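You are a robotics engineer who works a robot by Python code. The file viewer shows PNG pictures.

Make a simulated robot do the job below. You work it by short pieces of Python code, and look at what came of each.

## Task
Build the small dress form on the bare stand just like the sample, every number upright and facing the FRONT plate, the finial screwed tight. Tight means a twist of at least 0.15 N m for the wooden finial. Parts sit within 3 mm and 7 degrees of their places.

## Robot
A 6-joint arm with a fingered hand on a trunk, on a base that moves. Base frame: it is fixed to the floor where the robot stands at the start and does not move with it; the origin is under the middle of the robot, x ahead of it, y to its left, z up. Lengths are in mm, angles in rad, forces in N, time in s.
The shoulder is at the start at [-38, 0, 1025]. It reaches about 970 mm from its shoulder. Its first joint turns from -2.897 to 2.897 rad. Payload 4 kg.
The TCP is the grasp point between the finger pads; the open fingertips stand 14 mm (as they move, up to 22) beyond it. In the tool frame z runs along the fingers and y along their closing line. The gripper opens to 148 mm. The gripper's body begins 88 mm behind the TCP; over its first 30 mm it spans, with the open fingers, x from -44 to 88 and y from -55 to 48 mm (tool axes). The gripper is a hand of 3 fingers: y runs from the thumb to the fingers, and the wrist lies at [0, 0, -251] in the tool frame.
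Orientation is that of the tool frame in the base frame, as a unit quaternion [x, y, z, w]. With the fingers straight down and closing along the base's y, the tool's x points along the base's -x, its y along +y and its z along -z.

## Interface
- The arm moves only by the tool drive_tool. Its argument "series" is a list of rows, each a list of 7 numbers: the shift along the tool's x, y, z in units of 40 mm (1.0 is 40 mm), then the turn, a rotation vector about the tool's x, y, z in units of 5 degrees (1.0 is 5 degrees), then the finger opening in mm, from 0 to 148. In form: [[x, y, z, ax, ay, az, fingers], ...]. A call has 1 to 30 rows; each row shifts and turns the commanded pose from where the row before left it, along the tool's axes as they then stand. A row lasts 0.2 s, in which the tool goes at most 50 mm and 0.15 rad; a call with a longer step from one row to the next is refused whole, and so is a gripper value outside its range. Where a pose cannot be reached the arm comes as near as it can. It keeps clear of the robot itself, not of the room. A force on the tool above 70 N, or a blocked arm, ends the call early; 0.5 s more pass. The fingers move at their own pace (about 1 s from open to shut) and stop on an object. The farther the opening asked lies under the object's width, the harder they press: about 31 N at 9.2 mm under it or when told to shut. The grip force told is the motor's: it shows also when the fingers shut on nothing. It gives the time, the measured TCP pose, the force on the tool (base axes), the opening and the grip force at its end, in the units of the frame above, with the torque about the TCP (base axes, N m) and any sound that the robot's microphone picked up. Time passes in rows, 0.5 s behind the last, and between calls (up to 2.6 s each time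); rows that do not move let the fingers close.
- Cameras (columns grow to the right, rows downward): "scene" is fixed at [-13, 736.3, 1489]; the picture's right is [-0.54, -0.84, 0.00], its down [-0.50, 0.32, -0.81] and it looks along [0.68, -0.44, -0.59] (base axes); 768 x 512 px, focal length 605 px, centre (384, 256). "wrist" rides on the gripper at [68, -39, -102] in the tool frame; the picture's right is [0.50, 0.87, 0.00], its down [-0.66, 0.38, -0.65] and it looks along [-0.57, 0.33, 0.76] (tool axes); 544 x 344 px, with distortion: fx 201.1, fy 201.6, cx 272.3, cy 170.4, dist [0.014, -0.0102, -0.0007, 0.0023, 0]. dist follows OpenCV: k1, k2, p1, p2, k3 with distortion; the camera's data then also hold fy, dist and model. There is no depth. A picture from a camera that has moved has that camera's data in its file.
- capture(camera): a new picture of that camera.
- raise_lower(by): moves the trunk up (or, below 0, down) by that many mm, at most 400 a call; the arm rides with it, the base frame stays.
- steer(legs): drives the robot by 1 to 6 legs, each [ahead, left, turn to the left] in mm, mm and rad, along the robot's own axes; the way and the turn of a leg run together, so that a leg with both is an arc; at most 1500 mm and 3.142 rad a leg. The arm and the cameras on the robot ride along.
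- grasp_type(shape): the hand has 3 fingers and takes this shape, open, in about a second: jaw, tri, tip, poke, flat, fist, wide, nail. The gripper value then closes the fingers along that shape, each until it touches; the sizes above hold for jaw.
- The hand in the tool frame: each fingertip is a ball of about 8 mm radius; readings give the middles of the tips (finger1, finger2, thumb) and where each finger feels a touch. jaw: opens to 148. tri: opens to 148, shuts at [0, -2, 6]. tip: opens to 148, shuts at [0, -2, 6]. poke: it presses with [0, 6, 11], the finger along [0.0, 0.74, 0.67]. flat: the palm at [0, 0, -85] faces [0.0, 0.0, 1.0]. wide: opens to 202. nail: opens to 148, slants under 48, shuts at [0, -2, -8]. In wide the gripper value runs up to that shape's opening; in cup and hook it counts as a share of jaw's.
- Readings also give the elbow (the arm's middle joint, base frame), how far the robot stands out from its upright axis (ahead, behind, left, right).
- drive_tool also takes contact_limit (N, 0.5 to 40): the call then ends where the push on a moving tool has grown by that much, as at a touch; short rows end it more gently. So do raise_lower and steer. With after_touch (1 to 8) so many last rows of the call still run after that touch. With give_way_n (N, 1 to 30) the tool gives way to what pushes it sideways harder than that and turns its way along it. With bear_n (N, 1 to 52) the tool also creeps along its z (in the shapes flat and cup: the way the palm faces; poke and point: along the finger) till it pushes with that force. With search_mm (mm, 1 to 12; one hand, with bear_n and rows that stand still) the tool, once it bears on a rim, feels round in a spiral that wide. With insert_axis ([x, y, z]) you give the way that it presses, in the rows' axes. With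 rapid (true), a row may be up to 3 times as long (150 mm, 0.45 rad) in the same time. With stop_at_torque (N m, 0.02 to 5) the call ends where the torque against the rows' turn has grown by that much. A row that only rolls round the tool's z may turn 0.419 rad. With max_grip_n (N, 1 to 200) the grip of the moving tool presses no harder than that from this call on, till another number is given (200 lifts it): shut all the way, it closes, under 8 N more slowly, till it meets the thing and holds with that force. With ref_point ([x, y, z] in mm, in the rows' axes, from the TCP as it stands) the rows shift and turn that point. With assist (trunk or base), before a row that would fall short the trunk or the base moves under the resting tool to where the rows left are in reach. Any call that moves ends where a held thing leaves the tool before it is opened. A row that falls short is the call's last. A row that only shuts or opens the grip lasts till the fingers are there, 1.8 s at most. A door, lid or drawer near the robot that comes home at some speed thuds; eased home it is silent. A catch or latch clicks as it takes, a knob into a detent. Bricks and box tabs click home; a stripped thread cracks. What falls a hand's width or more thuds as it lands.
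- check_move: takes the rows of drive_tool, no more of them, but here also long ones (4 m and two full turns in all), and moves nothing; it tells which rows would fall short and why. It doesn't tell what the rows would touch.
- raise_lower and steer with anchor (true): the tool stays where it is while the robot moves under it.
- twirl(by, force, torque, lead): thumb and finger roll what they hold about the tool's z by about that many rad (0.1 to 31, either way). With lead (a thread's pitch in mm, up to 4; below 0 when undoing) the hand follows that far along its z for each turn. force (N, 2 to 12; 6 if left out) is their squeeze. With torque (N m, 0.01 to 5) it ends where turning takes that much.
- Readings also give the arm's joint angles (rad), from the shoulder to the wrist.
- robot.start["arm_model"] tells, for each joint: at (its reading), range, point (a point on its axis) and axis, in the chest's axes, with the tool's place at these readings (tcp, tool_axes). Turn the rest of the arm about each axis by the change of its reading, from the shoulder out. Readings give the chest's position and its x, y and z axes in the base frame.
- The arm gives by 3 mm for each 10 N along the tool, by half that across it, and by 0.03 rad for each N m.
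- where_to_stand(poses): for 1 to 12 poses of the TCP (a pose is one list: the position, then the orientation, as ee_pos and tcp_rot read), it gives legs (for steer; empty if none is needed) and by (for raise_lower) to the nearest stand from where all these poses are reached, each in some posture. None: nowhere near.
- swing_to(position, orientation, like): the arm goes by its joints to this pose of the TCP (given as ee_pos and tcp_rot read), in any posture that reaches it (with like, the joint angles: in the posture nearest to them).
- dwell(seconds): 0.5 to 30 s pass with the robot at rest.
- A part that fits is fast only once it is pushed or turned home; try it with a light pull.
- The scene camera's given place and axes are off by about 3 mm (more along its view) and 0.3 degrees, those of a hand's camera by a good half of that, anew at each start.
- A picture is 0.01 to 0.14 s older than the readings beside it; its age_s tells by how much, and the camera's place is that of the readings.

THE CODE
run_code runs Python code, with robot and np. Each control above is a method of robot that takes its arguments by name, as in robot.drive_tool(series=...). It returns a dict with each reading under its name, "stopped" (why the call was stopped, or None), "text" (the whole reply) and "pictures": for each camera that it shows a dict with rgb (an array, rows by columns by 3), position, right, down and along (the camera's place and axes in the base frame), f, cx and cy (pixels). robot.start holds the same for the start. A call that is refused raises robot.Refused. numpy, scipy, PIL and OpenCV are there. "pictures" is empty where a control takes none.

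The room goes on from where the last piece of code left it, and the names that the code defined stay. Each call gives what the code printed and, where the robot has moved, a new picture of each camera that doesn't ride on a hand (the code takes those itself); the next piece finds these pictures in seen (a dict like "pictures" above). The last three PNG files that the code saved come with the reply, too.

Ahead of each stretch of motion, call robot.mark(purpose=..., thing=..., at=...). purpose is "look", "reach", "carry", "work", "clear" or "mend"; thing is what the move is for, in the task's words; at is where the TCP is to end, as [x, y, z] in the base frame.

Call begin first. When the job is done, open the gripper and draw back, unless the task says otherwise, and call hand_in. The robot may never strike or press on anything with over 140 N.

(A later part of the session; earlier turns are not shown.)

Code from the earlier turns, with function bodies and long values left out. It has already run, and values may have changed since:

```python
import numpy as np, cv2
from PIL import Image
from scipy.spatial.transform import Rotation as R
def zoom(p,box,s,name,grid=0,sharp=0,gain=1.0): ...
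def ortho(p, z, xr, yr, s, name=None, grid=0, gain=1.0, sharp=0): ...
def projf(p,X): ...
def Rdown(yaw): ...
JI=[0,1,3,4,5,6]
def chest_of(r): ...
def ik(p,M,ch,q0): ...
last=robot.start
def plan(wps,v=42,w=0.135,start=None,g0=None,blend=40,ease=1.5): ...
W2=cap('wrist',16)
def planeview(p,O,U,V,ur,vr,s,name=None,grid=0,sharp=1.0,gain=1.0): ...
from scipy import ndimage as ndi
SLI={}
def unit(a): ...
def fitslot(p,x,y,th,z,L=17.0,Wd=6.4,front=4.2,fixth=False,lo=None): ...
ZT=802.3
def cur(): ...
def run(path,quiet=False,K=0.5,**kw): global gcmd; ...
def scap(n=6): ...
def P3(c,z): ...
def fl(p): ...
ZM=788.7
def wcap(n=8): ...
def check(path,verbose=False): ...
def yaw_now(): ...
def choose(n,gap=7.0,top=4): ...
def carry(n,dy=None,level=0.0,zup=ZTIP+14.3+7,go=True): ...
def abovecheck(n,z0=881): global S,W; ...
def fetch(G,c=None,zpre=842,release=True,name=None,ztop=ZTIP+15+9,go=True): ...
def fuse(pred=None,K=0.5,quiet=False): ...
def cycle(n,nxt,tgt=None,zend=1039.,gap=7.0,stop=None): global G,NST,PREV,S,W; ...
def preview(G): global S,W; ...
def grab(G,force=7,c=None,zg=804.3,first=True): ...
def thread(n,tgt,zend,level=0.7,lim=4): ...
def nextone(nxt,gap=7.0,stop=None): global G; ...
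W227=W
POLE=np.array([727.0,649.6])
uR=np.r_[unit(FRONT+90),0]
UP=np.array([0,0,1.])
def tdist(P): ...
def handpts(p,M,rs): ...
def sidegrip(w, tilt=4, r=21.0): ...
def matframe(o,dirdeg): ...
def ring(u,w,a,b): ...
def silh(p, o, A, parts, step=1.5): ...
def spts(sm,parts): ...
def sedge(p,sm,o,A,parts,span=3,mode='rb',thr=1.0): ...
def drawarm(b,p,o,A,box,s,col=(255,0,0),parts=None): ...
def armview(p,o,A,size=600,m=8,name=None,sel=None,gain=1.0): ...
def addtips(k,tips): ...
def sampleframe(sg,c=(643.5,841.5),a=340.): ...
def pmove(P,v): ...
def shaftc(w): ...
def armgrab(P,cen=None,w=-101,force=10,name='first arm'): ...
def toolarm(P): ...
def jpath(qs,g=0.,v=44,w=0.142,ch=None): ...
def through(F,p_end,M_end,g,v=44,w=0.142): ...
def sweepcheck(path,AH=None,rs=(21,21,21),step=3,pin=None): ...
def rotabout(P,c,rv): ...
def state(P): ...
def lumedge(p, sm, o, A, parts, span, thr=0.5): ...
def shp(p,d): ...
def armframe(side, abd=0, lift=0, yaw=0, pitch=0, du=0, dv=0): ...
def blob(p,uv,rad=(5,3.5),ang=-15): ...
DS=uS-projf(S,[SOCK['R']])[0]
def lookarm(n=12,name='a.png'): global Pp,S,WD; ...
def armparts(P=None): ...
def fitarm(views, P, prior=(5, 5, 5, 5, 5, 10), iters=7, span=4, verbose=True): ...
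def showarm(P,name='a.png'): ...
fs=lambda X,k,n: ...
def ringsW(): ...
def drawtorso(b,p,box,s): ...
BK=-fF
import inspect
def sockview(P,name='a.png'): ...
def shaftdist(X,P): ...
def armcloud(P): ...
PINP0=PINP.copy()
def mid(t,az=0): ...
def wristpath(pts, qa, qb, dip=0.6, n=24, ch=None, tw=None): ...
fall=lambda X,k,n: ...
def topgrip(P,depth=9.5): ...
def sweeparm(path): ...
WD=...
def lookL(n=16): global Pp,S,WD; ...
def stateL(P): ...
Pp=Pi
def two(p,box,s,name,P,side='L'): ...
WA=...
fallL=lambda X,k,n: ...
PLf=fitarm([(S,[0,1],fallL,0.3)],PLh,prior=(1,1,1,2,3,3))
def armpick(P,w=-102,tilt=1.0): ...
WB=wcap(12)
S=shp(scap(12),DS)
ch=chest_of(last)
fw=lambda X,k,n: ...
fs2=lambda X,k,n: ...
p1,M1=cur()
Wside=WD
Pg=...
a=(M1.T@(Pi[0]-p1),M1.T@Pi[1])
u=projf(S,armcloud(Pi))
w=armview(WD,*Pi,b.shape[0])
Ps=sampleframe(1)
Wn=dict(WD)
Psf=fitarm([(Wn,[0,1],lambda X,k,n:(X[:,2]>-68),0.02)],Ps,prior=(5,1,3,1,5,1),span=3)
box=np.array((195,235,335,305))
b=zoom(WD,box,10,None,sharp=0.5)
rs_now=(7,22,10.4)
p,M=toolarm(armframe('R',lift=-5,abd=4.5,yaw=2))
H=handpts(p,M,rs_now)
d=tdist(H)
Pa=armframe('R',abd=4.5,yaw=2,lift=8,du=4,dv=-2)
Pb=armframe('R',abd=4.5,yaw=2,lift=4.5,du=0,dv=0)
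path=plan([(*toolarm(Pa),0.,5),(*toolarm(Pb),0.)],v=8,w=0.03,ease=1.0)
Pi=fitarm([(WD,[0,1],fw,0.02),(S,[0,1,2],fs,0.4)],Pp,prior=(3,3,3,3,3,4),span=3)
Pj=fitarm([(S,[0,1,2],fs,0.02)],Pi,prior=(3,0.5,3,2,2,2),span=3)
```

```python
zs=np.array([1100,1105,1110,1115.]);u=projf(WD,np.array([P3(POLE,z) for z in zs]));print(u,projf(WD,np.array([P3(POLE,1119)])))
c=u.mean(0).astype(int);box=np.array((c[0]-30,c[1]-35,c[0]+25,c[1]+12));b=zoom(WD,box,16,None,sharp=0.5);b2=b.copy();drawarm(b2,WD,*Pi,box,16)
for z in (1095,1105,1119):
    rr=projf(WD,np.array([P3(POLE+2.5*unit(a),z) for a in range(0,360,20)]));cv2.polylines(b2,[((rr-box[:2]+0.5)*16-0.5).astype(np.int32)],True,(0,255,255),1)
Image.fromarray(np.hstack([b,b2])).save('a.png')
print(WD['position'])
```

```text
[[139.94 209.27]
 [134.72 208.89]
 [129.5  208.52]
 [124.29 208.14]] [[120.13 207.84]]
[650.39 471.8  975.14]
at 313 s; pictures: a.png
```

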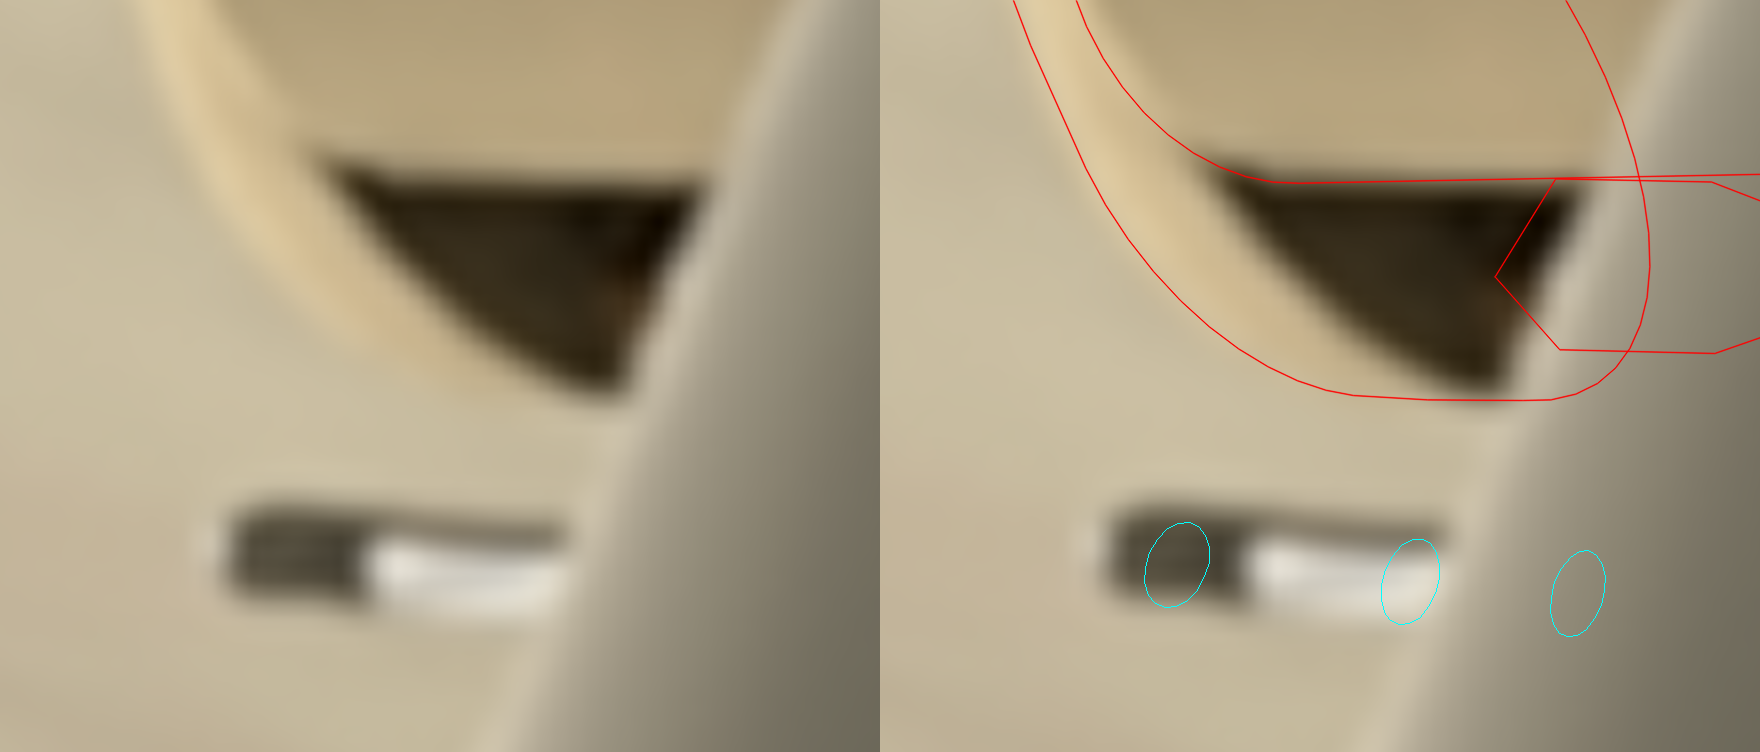

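```python
p0,M0=cur();AH=(M0.T@(Pj[0]-p0),M0.T@Pj[1])
p1=p0+uR*1.6-BK*0.2
r=run([(p1-UP*0.8,M0,0.)]+[(p1-UP*x,M0,0.) for x in (2.2,3.6,5,6.5,8)],K=0.0,contact_limit=1.8)
lookarm(24)
Pj=fitarm([(S,[0,1],fs,0.02)],Pp,prior=(3,1,3,2,2,2),span=3);print(state(Pj));sockview(Pj)
```

```text
time_s=314.5; stopped=None; ee_pos=[734.5, 569.7, 967.9]; ft_force=[0.2, 0.1, 0.2]; wrist_torque=[-0.01, -0.01, -0.01]; gripper_width=13.6; grasp_force=9.9; fingertips=[[6.9, 0.6, 4.0], [-19.5, 11.2, 5.1], [0.0, -10.4, 4.9]]; joint angles=[-0.728, 0.531, 0.0, 2.363, -2.66, 1.587, 0.319]
    {'touch': [[2.3, 0.5, 3.1], [-13.9, 7.5, 3.8], None], "joints allow a turn about the tool's z of": [2.618, -3.316]}
   off plan [ 0.57  0.16 -0.99] [-0.23  0.06 -0.05]
by the hand: peg tip vs R socket (out,back,up) [-0.11 -0.36 -5.11]  yaw 1.6 abd 5.3 pitch 0.5
 fit [ 0.31  0.1  -0.04 -0.91  0.15  0.5  -0.   -0.  ] [99]
peg tip vs R socket (out,back,up) [ 0.3   0.29 -5.05]  yaw 2.0 abd 5.2 pitch -0.4
at 314 s; pictures: scene, b.png, a.png
```

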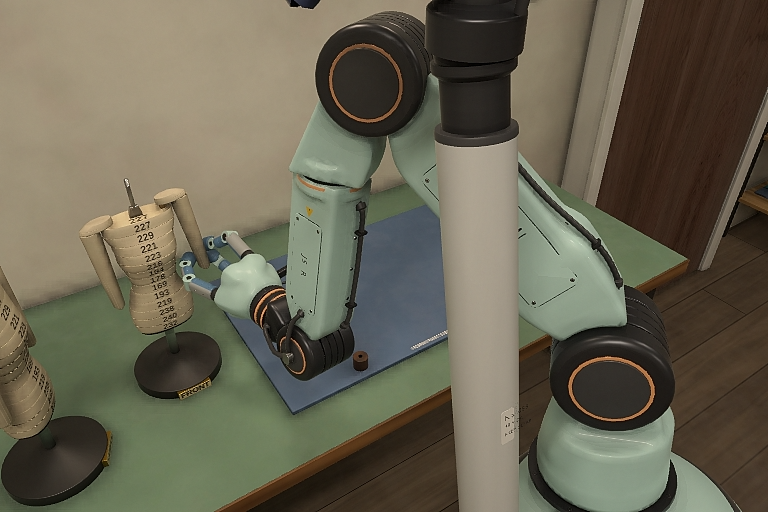

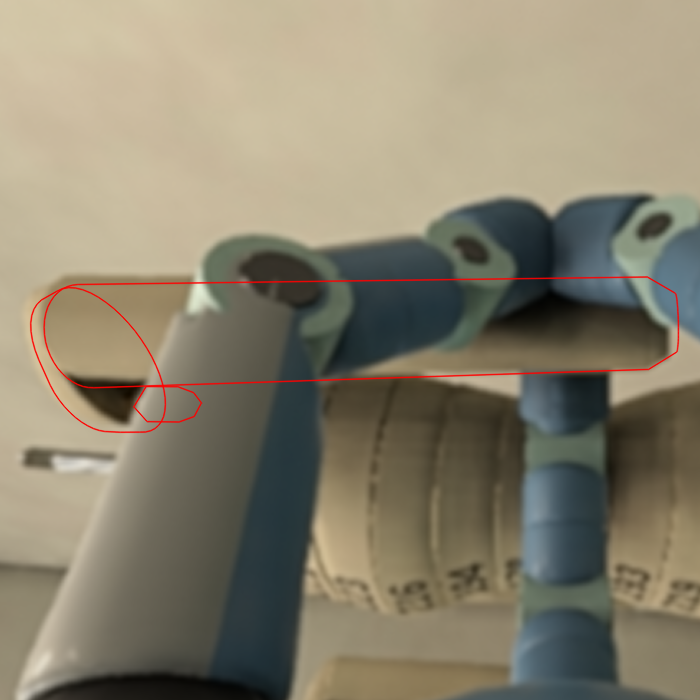

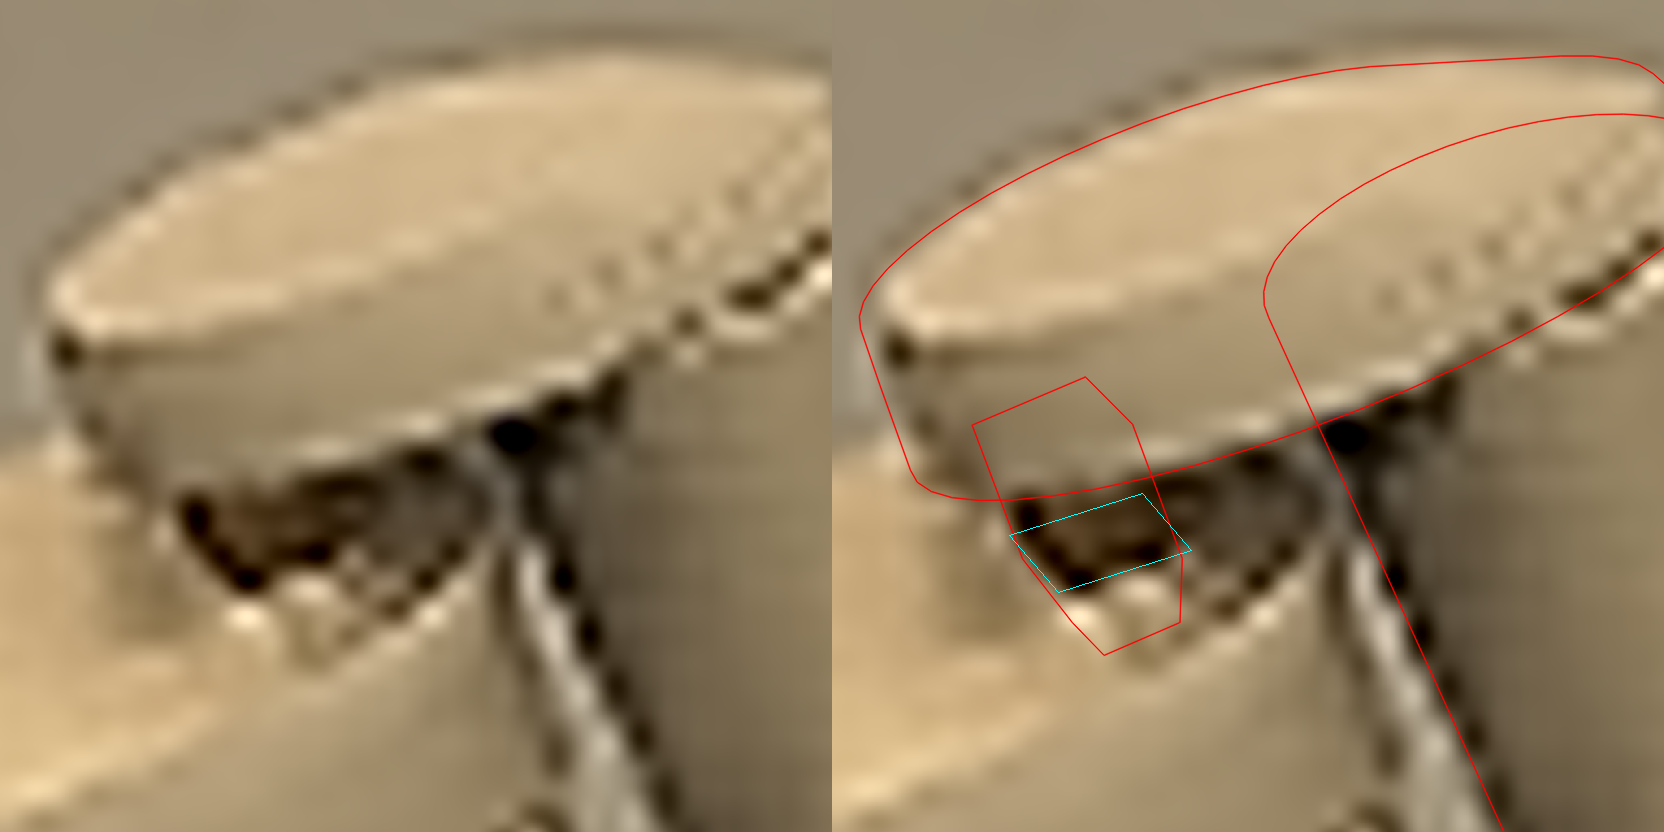

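```python
p0,M0=cur()
r=run([(p0-UP*x-uR*u_,M0,0.) for x,u_ in ((2,0.3),(4,0.7),(5.5,1.1),(7,1.5),(8.5,1.8),(10,2))],K=0.0,contact_limit=2.5)
lookarm(24)
Pj=fitarm([(S,[0,1],fs,0.02)],(Pp[0]+UP*1.5,Pp[1]),prior=(3,1,3,2,2,2),span=3);print(state(Pj));sockview(Pj)
p0,M0=cur()
for g in (32,36):
  r_=g/2+8
  for out in (0,1.5):
    res=[]
    for back in (0,5,10,20,30):
        p=p0+uR*out-M0[:,2]*back;H=handpts(p,M0,(r_,)*3);n=len(H)//3
        res.append([(round(float(shaftdist(H[i*n:(i+1)*n],Pj).min()-9.3),1)) for i in range(3)]+[round(float(tdist(H).min()-9.3),1)])
    print(g,out,res)
```

```text
time_s=316.1; stopped=None; ee_pos=[735.0, 571.1, 958.3]; ft_force=[0.4, 0.8, 1.3]; wrist_torque=[0.02, -0.02, 0.0]; gripper_width=13.7; grasp_force=9.4; fingertips=[[5.2, 0.6, 4.2], [-19.5, 10.0, 5.0], [0.0, -10.4, 4.9]]; joint angles=[-0.73, 0.562, 0.0, 2.351, -2.656, 1.606, 0.328]
    {'touch': [[1.7, -0.7, 3.0], [-15.2, 6.7, 2.8], None], "joints allow a turn about the tool's z of": [2.618, -3.316]}
   off plan [ 0.55  0.52 -1.35] [-0.24 -0.07 -0.1 ]
by the hand: peg tip vs R socket (out,back,up) [ -2.11  -0.36 -15.11]  yaw 1.6 abd 5.3 pitch 0.5
 fit [ 1.12  0.11  0.25 -0.12  2.23  0.44 -0.   -0.  ] [98]
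peg tip vs R socket (out,back,up) [  0.75  -0.27 -12.15]  yaw 2.0 abd 3.1 pitch 0.3
32 0 [[2.8, -1.0, 2.9, 1.0], [2.0, -1.8, 2.6, 3.8], [2.3, -1.3, 3.4, 7.1], [5.9, 3.1, 7.7, 14.6], [12.2, 10.3, 14.4, 21.8]]
32 1.5 [[4.1, -2.5, 4.4, 2.4], [3.5, -3.2, 4.1, 5.1], [3.8, -2.7, 4.9, 8.3], [7.3, 2.0, 9.0, 15.7], [13.4, 9.6, 15.5, 22.9]]
36 0 [[3.8, 0.9, 3.9, -0.5], [3.1, 0.2, 3.7, 2.4], [3.5, 0.7, 4.4, 5.9], [6.9, 4.7, 8.6, 13.3], [13.0, 11.5, 15.1, 20.6]]
36 1.5 [[5.2, -0.6, 5.4, 0.8], [4.6, -1.2, 5.2, 3.7], [4.9, -0.7, 5.9, 7.0], [8.3, 3.6, 9.9, 14.5], [14.2, 10.7, 16.3, 21.7]]
at 316 s; pictures: scene, b.png, a.png
```

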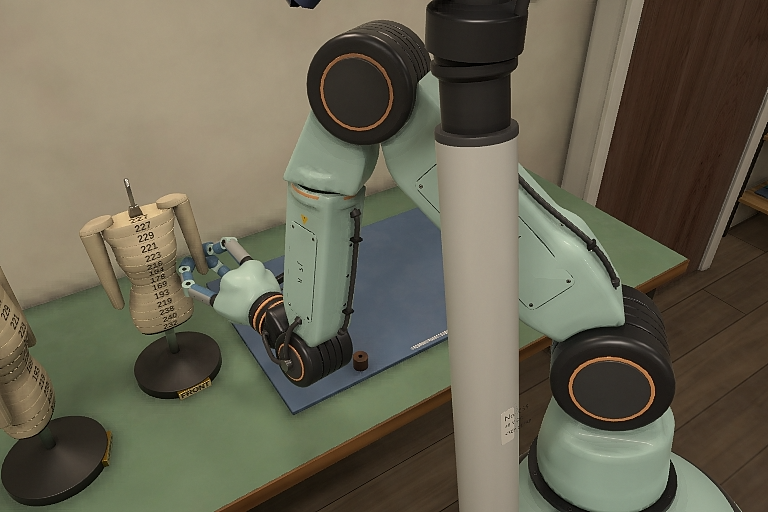

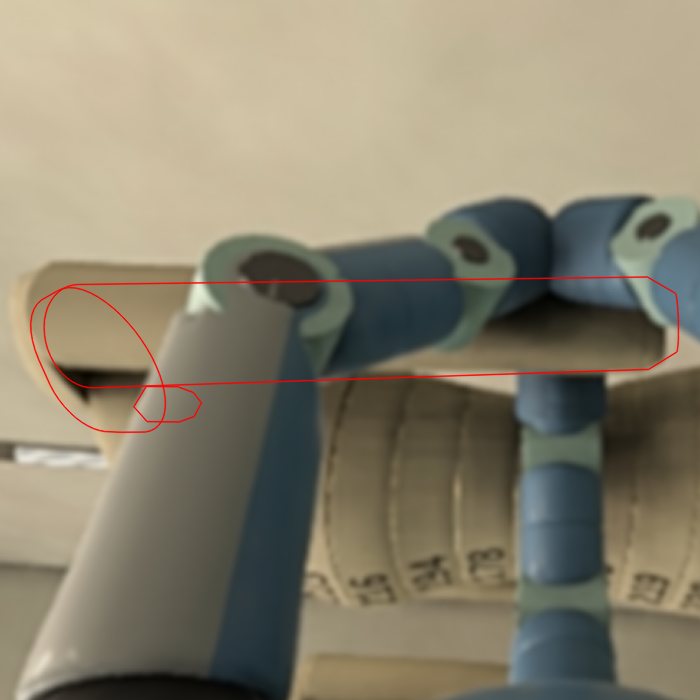

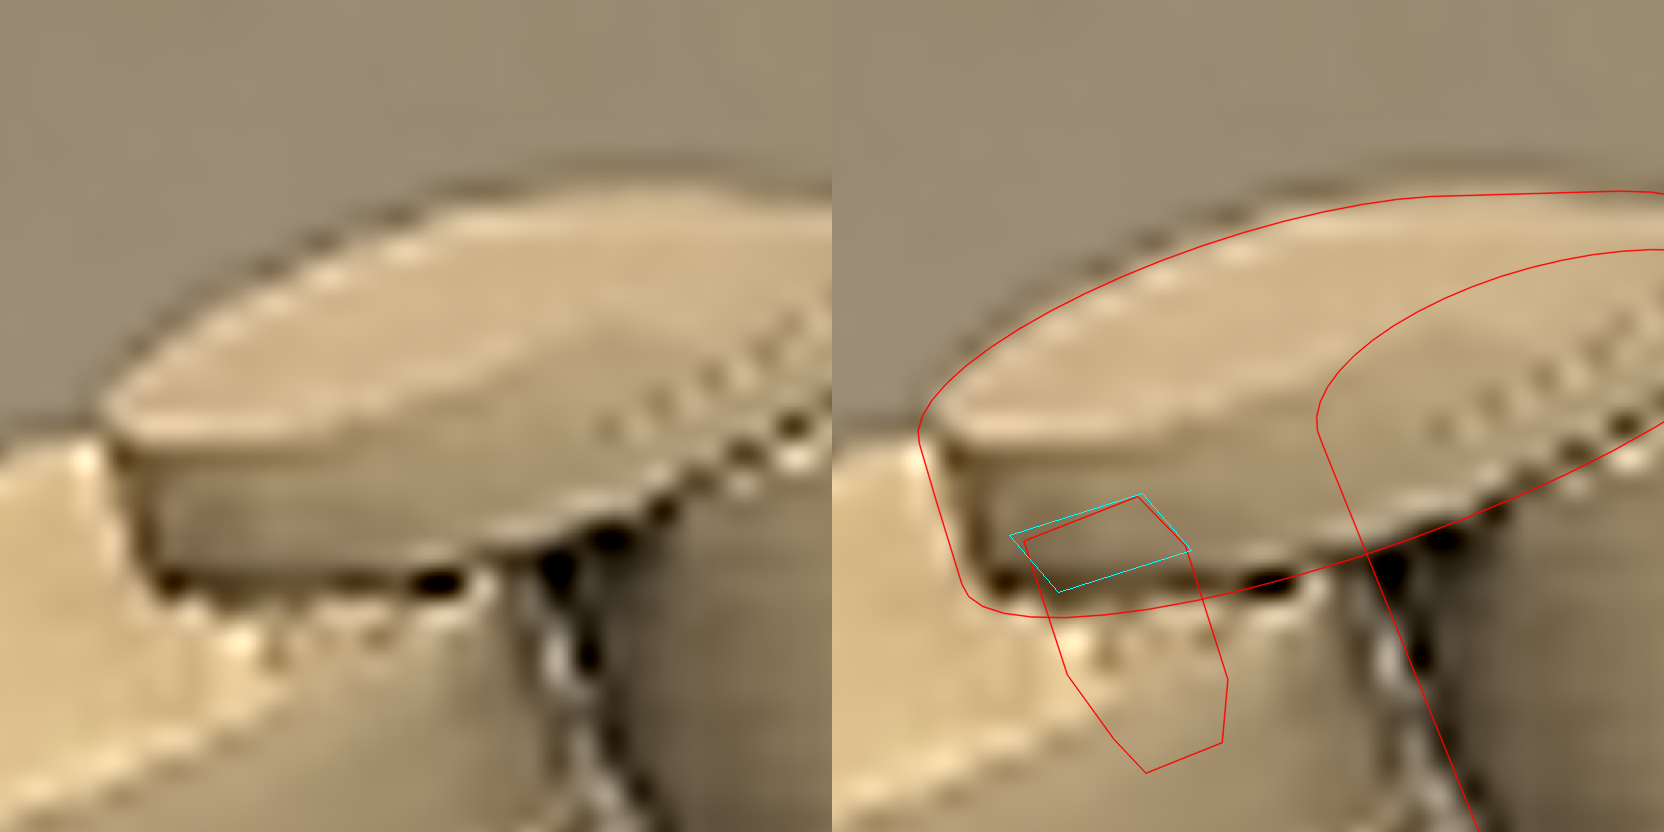

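```python
print(SLI['neck']);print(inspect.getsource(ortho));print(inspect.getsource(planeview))
ims=[]
for w in (WA,WB):
    u=projf(w,np.array([[765,39,796.]]))[0].astype(int);box=np.array((u[0]-42,u[1]-32,u[0]+42,u[1]+32));ims.append(zoom(w,box,10,None,sharp=0.7))
Image.fromarray(np.hstack(ims)).save('a.png')
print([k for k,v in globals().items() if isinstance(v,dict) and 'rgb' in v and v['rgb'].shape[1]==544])
for k,v in list(globals().items()):
    if isinstance(v,dict) and 'rgb' in v and v['rgb'].shape[1]==544:
        c=(np.array([765,39,796.])-v['position']);u=projf(v,np.array([[765,39,796.]]))[0]
        c2=(np.array([643.5,841.5,1072.])-v['position']);u2=projf(v,np.array([[643.5,841.5,1072.]]))[0]
        print(k,v['position'].round(),'neck',u.round() if c@v['along']>0 else None,round(np.linalg.norm(c)),'sample',u2.round() if c2@v['along']>0 else None,round(np.linalg.norm(c2)))
```

```text
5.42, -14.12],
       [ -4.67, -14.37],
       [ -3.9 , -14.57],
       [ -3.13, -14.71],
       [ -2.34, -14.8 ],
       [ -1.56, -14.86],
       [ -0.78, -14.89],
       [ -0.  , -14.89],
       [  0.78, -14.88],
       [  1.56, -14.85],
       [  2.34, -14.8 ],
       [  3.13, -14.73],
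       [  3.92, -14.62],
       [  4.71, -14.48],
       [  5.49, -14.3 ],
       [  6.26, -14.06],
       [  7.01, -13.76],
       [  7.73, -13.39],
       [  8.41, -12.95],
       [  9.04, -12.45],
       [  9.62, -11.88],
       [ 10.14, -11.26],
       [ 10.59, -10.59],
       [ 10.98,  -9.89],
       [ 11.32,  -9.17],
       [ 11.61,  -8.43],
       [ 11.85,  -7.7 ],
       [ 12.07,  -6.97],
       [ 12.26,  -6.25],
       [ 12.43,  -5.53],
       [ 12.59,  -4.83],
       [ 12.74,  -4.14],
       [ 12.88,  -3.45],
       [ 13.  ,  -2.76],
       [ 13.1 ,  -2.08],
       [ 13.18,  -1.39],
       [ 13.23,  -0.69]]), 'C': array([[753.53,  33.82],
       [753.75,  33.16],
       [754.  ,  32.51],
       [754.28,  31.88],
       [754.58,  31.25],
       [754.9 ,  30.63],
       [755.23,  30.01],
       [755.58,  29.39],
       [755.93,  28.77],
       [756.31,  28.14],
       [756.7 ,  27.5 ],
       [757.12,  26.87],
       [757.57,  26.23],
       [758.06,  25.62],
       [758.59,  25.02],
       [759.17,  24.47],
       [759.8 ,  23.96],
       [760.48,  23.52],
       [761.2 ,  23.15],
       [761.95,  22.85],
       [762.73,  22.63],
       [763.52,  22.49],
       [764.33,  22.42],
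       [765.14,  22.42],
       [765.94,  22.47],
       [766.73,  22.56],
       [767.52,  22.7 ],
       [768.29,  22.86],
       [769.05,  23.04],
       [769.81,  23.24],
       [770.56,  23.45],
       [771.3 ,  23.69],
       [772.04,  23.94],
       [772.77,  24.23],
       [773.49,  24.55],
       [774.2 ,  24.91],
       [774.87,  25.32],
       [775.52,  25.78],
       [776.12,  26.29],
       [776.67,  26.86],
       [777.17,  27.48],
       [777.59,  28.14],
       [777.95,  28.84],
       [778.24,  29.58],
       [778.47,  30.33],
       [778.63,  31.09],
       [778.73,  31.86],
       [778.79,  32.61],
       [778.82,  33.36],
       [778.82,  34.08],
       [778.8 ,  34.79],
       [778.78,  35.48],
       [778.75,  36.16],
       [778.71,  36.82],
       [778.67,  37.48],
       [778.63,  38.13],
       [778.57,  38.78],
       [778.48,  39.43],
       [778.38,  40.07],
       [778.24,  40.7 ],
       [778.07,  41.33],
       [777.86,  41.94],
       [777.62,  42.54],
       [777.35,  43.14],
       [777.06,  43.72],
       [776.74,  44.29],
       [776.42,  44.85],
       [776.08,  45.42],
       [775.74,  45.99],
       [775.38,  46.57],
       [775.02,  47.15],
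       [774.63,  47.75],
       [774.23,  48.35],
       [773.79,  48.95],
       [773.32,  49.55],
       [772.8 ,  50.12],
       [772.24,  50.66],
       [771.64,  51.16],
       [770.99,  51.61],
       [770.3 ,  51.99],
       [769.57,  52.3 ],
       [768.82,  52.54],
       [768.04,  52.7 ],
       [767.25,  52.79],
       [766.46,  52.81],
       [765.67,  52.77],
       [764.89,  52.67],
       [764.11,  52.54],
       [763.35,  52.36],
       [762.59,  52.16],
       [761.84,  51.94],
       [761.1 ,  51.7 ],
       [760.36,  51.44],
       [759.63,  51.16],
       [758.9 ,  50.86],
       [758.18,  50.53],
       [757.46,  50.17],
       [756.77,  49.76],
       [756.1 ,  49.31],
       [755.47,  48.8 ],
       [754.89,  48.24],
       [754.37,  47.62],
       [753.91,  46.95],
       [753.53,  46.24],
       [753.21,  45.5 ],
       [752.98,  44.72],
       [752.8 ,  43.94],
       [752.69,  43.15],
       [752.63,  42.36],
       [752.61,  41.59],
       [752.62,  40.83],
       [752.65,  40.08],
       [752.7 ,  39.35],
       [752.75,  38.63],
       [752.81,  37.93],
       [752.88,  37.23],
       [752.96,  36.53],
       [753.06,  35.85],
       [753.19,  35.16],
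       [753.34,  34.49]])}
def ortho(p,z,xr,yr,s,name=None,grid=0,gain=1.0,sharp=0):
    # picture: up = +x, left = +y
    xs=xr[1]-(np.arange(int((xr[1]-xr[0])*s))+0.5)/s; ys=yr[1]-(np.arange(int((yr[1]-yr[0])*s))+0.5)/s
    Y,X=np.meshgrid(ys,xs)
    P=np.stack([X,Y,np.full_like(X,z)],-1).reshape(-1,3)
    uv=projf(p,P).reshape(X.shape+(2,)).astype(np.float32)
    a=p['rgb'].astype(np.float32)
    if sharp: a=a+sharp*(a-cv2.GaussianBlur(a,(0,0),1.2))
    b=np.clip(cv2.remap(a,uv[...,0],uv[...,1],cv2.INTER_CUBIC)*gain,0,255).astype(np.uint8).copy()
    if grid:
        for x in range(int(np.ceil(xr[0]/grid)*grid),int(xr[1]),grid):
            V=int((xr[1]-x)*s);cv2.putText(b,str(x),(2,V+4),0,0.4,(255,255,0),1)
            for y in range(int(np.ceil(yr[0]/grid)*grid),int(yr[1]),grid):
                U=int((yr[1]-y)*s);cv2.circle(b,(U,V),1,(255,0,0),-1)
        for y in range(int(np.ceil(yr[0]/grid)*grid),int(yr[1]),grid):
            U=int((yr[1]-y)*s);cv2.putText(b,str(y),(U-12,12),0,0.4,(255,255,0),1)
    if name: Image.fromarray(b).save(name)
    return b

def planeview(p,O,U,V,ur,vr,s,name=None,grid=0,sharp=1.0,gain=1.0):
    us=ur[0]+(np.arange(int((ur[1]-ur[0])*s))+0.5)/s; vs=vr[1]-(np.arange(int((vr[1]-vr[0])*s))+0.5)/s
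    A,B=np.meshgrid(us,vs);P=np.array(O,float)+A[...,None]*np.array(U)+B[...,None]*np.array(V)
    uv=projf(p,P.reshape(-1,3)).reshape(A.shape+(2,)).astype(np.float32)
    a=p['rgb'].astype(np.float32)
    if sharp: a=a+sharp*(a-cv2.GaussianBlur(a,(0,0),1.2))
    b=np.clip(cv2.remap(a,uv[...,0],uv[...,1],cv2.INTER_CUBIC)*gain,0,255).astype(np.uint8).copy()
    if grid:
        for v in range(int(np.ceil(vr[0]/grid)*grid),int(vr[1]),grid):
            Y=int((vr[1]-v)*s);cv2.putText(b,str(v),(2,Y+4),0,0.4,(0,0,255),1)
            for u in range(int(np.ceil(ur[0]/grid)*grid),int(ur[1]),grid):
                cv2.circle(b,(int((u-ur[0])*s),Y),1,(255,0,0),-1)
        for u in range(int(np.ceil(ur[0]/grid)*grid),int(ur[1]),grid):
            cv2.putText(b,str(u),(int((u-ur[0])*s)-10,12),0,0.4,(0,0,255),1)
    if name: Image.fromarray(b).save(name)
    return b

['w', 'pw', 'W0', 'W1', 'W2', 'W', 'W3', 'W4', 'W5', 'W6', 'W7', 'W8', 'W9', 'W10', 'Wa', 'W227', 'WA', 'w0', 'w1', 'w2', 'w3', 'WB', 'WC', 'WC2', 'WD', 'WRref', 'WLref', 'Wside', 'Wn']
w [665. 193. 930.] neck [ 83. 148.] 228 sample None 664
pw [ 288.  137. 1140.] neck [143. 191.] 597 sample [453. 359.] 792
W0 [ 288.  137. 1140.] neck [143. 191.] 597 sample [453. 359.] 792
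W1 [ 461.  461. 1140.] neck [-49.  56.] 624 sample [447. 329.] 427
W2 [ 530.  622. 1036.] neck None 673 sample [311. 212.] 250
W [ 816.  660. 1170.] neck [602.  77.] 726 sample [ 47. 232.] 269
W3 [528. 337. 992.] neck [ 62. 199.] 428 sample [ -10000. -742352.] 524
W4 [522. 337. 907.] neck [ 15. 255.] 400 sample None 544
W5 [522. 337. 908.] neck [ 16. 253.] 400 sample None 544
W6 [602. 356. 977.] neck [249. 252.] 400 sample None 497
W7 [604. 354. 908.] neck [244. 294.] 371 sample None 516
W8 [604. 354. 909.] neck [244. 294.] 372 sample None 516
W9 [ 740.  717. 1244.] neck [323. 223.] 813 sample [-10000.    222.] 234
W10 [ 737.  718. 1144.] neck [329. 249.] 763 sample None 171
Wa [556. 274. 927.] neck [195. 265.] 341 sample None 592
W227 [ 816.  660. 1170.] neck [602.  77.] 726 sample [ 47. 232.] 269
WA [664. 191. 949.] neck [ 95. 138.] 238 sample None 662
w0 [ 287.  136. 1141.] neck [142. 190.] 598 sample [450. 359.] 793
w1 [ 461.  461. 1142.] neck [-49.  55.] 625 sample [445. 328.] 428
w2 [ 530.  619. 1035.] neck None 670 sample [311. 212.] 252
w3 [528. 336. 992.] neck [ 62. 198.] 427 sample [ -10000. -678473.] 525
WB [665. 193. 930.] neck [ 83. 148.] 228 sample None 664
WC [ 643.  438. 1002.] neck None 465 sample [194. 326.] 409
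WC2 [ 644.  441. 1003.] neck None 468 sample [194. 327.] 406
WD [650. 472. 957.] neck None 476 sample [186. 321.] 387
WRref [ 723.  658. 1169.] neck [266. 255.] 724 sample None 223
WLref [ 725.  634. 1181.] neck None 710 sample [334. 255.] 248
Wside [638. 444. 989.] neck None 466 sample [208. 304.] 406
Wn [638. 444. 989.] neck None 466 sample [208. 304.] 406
at 316 s; pictures: a.png
```

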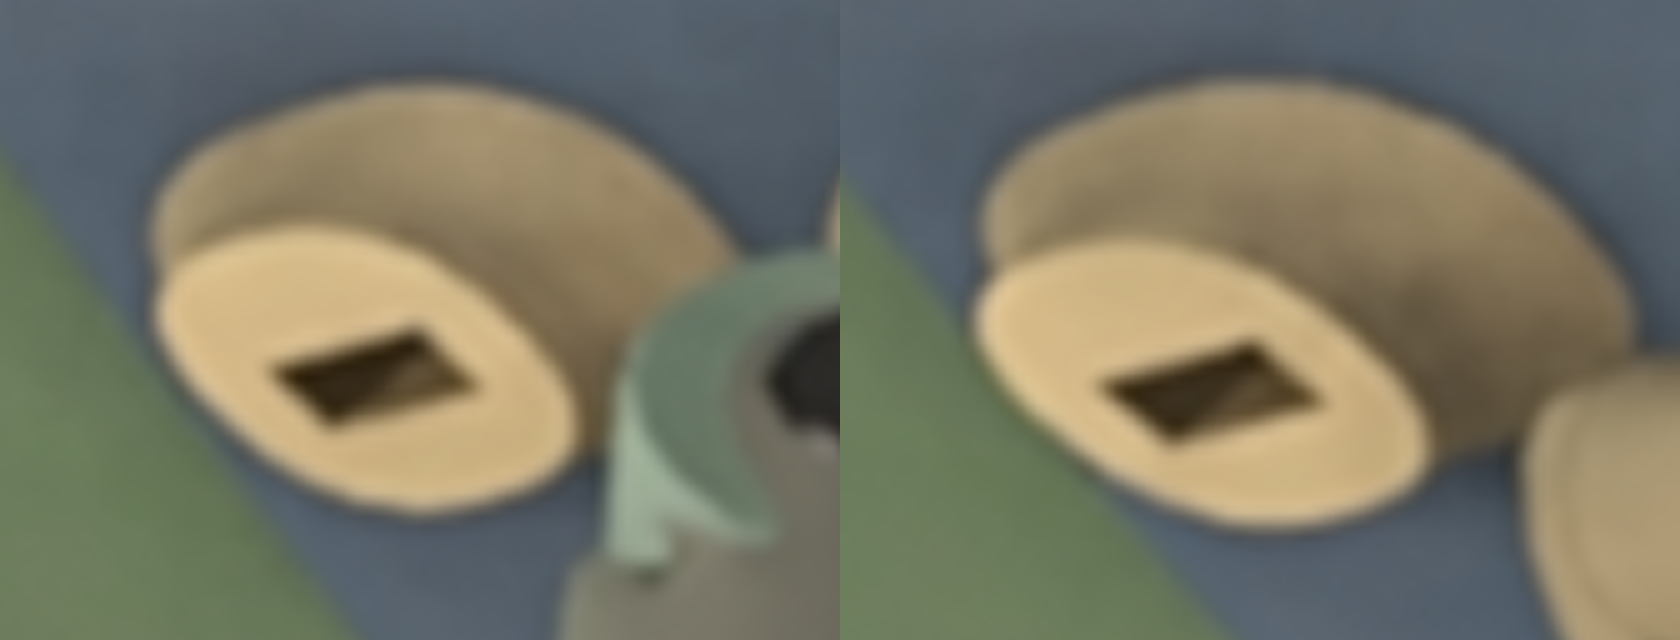

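```python
print({k:v for k,v in SLI['neck'].items() if np.size(v)<6})
ims=[ortho(WB,z,(735,797),(5,71),11,grid=5,sharp=0.7) for z in (ZT,ZM)]
Image.fromarray(np.hstack(ims)).save('a.png')
ims=[]
for w in (W2,W227,Wside):
    u=projf(w,np.array([[643.5,841.5,1095.]]))[0].astype(int);h=55;box=np.array((u[0]-h,u[1]-h,u[0]+h,u[1]+h));ims.append(zoom(w,box,5,None,sharp=0.7))
Image.fromarray(np.hstack(ims)).save('b.png')
```

```text
{'c': array([766.2,  37.7]), 'th': np.float64(197.01281381828176)}
at 316 s; pictures: a.png, b.png
```

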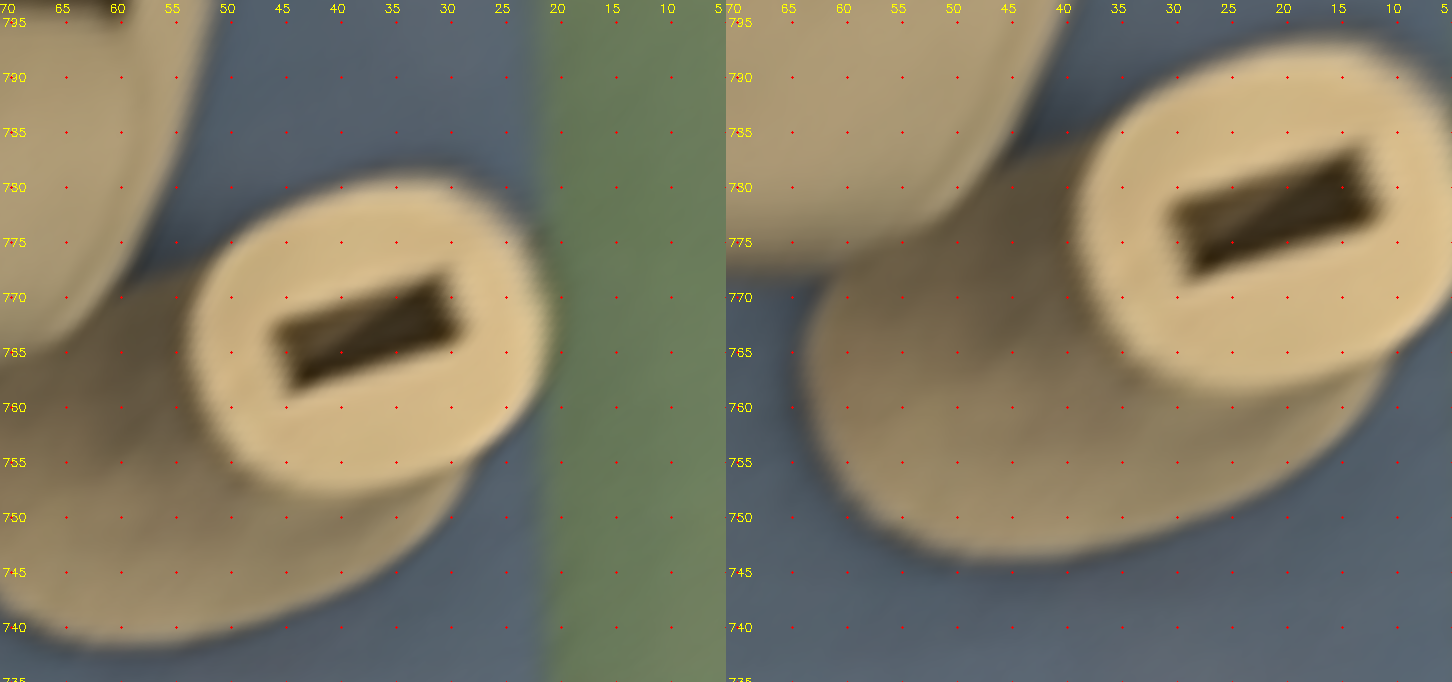

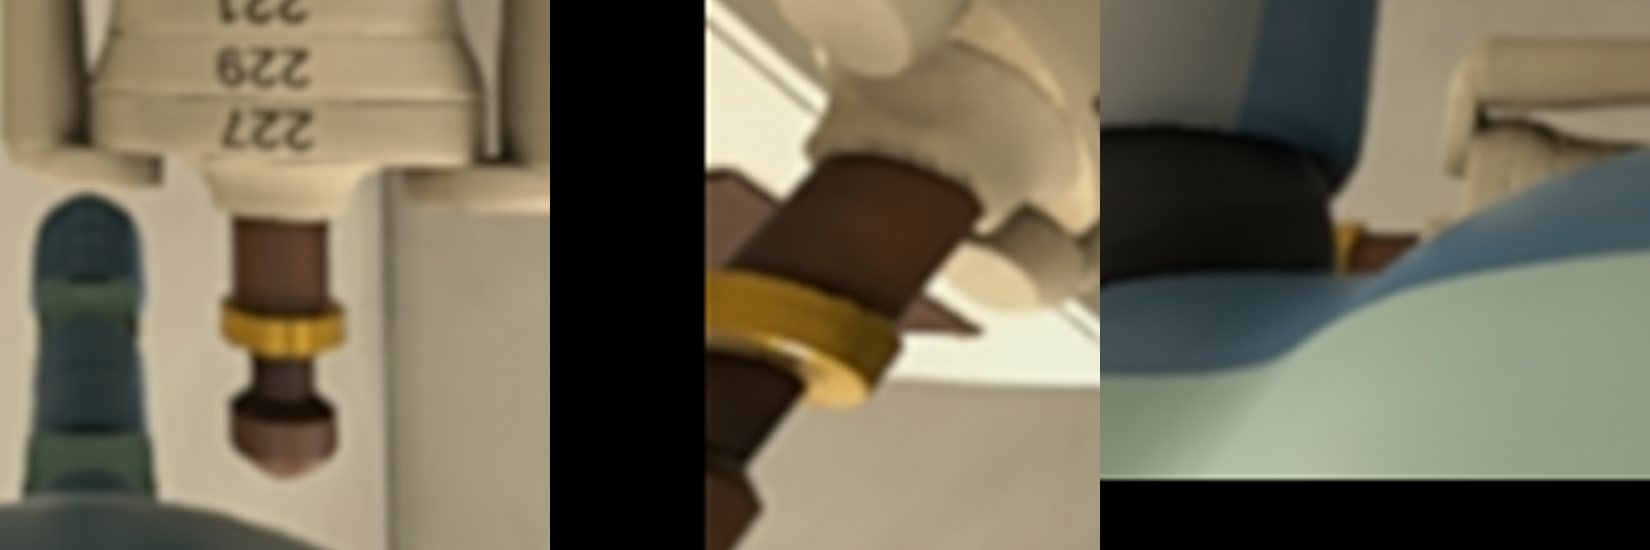

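```python
p0,M0=cur();ch=chest_of(last);q0=np.array(last['joint angles'])
PRh=armframe('R',abd=-4,lift=-11.5);PINP=np.vstack([PINP0,armcloud(PLf),armcloud(PRh)])
NB=np.array([766.6,37.6]);Mn=Rdown(-13.5);pren=P3(NB,852)
pa=p0-M0[:,2]*38+uR*2
qa,e=ik(pa,M0,ch,q0);qn,e2=ik(pren,Mn,ch,np.array([0.45,0.5,0,1.6,0.1,0.9,-1.3]));print(qa,e,qn,e2)
F,Q=wristpath([pa,(700,470,968),(722,320,955),(755,130,905),pren],qa,qn,0.2)
n=len(F)-1;print(Q[:,3].max())
wpsn=[(pa,M0,32,10)]+[(F[i][0],F[i][1],32+24*i/n,6) for i in range(1,n)]+[(pren,Mn,56)]
pb=p0-M0[:,2]*27+uR*1.0
path=plan(wpsn,start=(pb,M0),g0=32,ease=1.2);ok=check(path);sweepcheck(path,rs=(26,26,26),step=3)
if ok and Q[:,3].max()<2.56:
    robot.mark(purpose='clear',thing='second arm',at=fl(pa))
    r=run([(p0,M0,32.)]+[(p0-M0[:,2]*d+uR*o,M0,32.) for d,o in ((4,0.3),(10,0.5),(17,0.7),(27,1.0))],K=0.3)
    robot.mark(purpose='reach',thing='neck base',at=fl(pren))
    r=run(plan(wpsn,ease=1.2),K=0.7)
    WN=wcap(16);S=shp(scap(20),DS)
    Image.fromarray(np.hstack([ortho(WN,z,(735,797),(5,71),11,grid=5,sharp=0.7) for z in (ZT,ZM)])).save('a.png')
    box=np.array((70,170,220,340));zoom(S,box,6,'c.png',sharp=0.5)
```

```text
[-0.78  0.55  0.    2.46 -2.61  1.69  0.37] 2.34615119373821e-13 [ 0.46  0.57  0.    1.45  0.1   0.95 -1.85] 1.4294436215819052e-13
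2.457492003292309
rows 22 ik err 0.0 q end [ 0.46  0.57  0.    1.45  0.1   0.95 -1.85] max dq 0.17
[698. 558. 958.] fingers: low 912 form 11 | camera 139 | body 108 [-0.78  0.54  2.46 -2.58  1.68  0.35]
[698. 509. 967.] fingers: low 934 form 35 | camera 164 | body 112 [-0.86  0.41  2.42 -2.18  1.48  0.02]
[703. 442. 967.] fingers: low 945 form 77 | camera 184 | body 105 [-0.83  0.3   2.32 -1.78  1.3  -0.31]
[715. 364. 960.] fingers: low 944 form 127 | camera 210 | body 102 [-0.65  0.25  2.17 -1.43  1.17 -0.59]
[729. 276. 947.] fingers: low 933 form 207 | camera 265 | body 103 [-0.39  0.25  1.99 -1.1   1.08 -0.87]
[748. 170. 919.] fingers: low 906 form 333 | camera 361 | body 218 [-0.06  0.35  1.76 -0.75  1.01 -1.16]
[762.  82. 883.] fingers: low 873 form 440 | camera 471 | body 368 [ 0.26  0.47  1.55 -0.29  0.97 -1.53]
[767.  38. 852.] fingers: low 846 form 501 | camera 540 | body 442 [ 0.46  0.57  1.45  0.1   0.95 -1.85]
time_s=318.1; stopped=None; ee_pos=[709.3, 564.4, 956.7]; ft_force=[0.5, -0.1, -0.3]; wrist_torque=[0.04, 0.01, -0.01]; gripper_width=32.1; grasp_force=0.0; fingertips=[[20.3, 11.7, 6.1], [-21.1, 12.9, 5.2], [0.1, -23.8, 6.5]]; joint angles=[-0.763, 0.559, 0.0, 2.423, -2.623, 1.667, 0.356]
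    {"joints allow a turn about the tool's z of": [2.618, -3.316]}
   off plan [ 1.41 -0.01 -1.31] [-0.17  0.08 -0.1 ]
time_s=322.9; stopped=None; ee_pos=[767.6, 36.4, 850.8]; ft_force=[-1.0, 0.2, -0.3]; wrist_torque=[0.02, 0.01, 0.01]; gripper_width=54.6; grasp_force=0.2; fingertips=[[32.1, 18.1, 5.5], [-30.8, 18.0, 6.0], [-0.1, -36.3, 5.7]]; joint angles=[0.454, 0.572, 0.0, 1.463, 0.105, 0.935, -1.852]
    {"joints allow a turn about the tool's z of": [4.712, -1.047]}
   off plan [ 0.86 -0.19 -1.77] [ 0.   -0.18 -0.05]
at 323 s; pictures: scene, a.png, c.png
```

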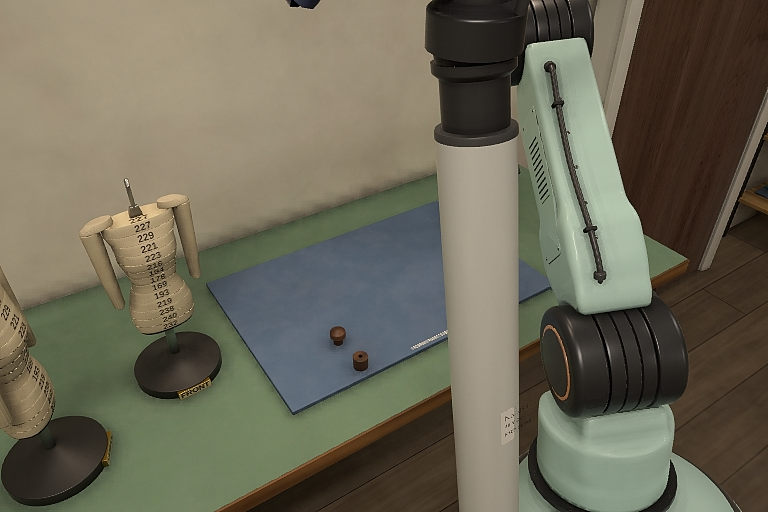

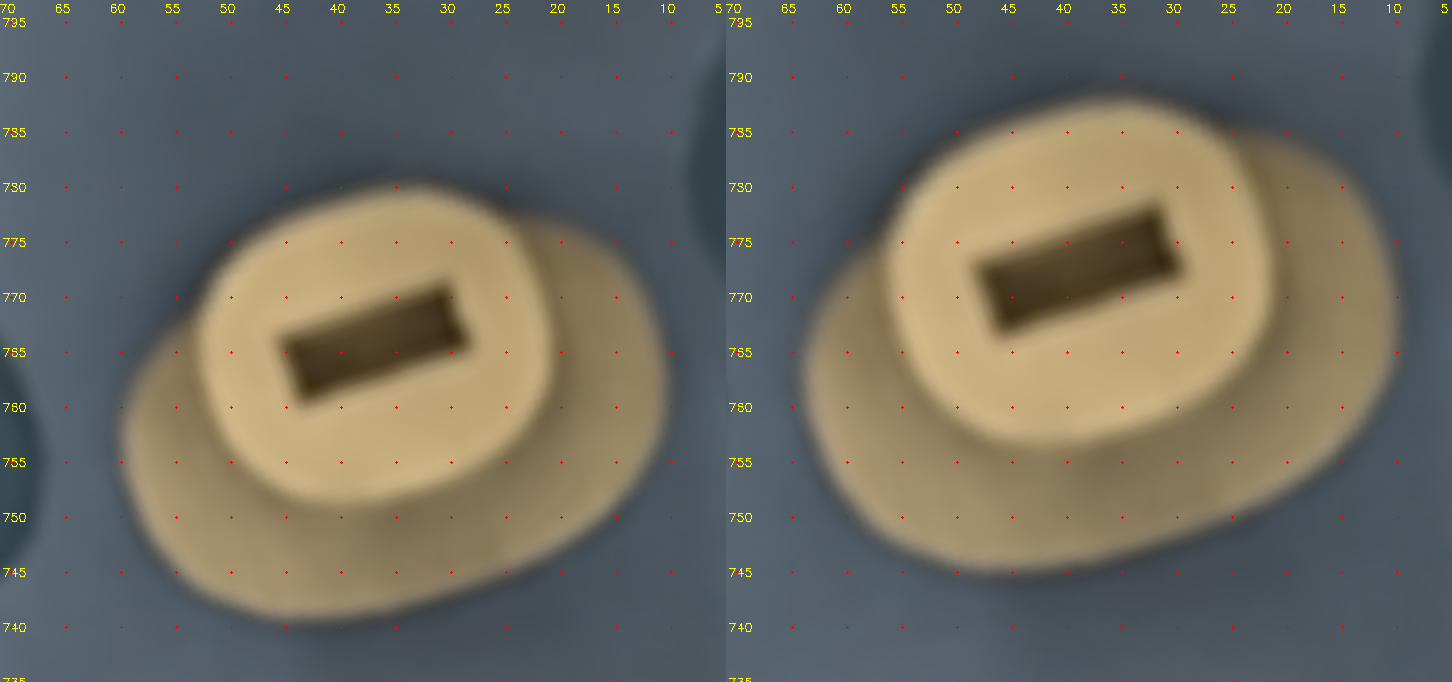

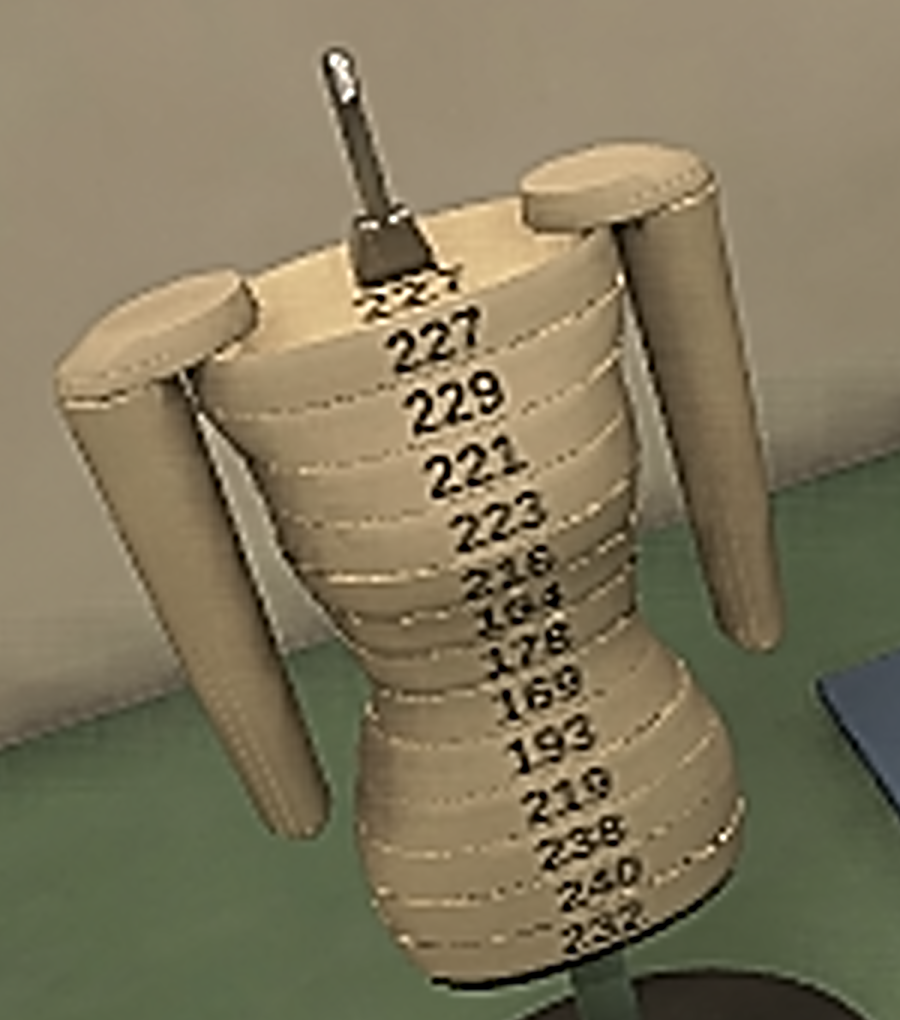

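```python
SB=S
v,e=fitslot(WN,765.7,37.0,197.,ZT,front=9);print('slot',v,e)
nc=v[:2].copy();nth=v[2]
def supe(c,th,a,bf,bb,n,t):
    ct,st=np.cos(t),np.sin(t);x=np.where(ct>0,bf,bb)*np.sign(ct)*np.abs(ct)**(2/n);y=a*np.sign(st)*np.abs(st)**(2/n)
    return np.array(c)+x[:,None]*unit(th)+y[:,None]*unit(th+90)
def radial(p,c,z,angs,r0,span):
    out=[]
    for a,rr in zip(angs,r0):
        s=np.arange(rr-span,rr+span,0.05);uv=projf(p,np.c_[np.array(c)+s[:,None]*unit(a),np.full(len(s),z)]).astype(np.float32)
        I=cv2.remap(p['rgb'].astype(np.float32),uv[None,:,0],uv[None,:,1],cv2.INTER_CUBIC)[0]
        g=np.linalg.norm(ndi.gaussian_filter1d(I,6,axis=0,order=1),axis=1);out.append(s[10:-10][g[10:-10].argmax()])
    return np.array(out)
angs=np.arange(0,181,15.)
for nm,z,r0 in (('top',ZT,lambda a:15.2+0*a),('foot',ZM,lambda a:1/((np.abs(np.cos(np.radians(a)))/18.8)**2.5+(np.abs(np.sin(np.radians(a)))/26.3)**2.5)**0.4)):
    print(nm,angs);print(' one side',radial(WN,nc,z,nth+angs,r0(angs),2.8).round(1));print(' other   ',radial(WN,nc,z,nth-angs,r0(angs),2.8).round(1))
```

```text
slot [765.88  36.88 198.89 179.58 107.62   0.91  10.87   4.28] 7.491382990934998
top [  0.  15.  30.  45.  60.  75.  90. 105. 120. 135. 150. 165. 180.]
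 one side [14.  14.3 14.9 15.7 16.  15.9 15.7 16.  15.7 14.6 14.1 13.2 13.3]
 other    [14.  14.3 14.8 15.7 15.8 16.1 15.9 15.9 16.  15.4 14.  13.3 13.3]
foot [  0.  15.  30.  45.  60.  75.  90. 105. 120. 135. 150. 165. 180.]
 one side [18.9 19.4 20.9 23.3 25.5 26.7 26.9 26.7 24.5 21.2 22.  21.2 20.8]
 other    [18.9 19.4 20.7 22.8 25.2 26.9 27.3 27.  24.4 21.1 21.9 21.5 20.8]
at 323 s; pictures: none, as the robot has not moved
```

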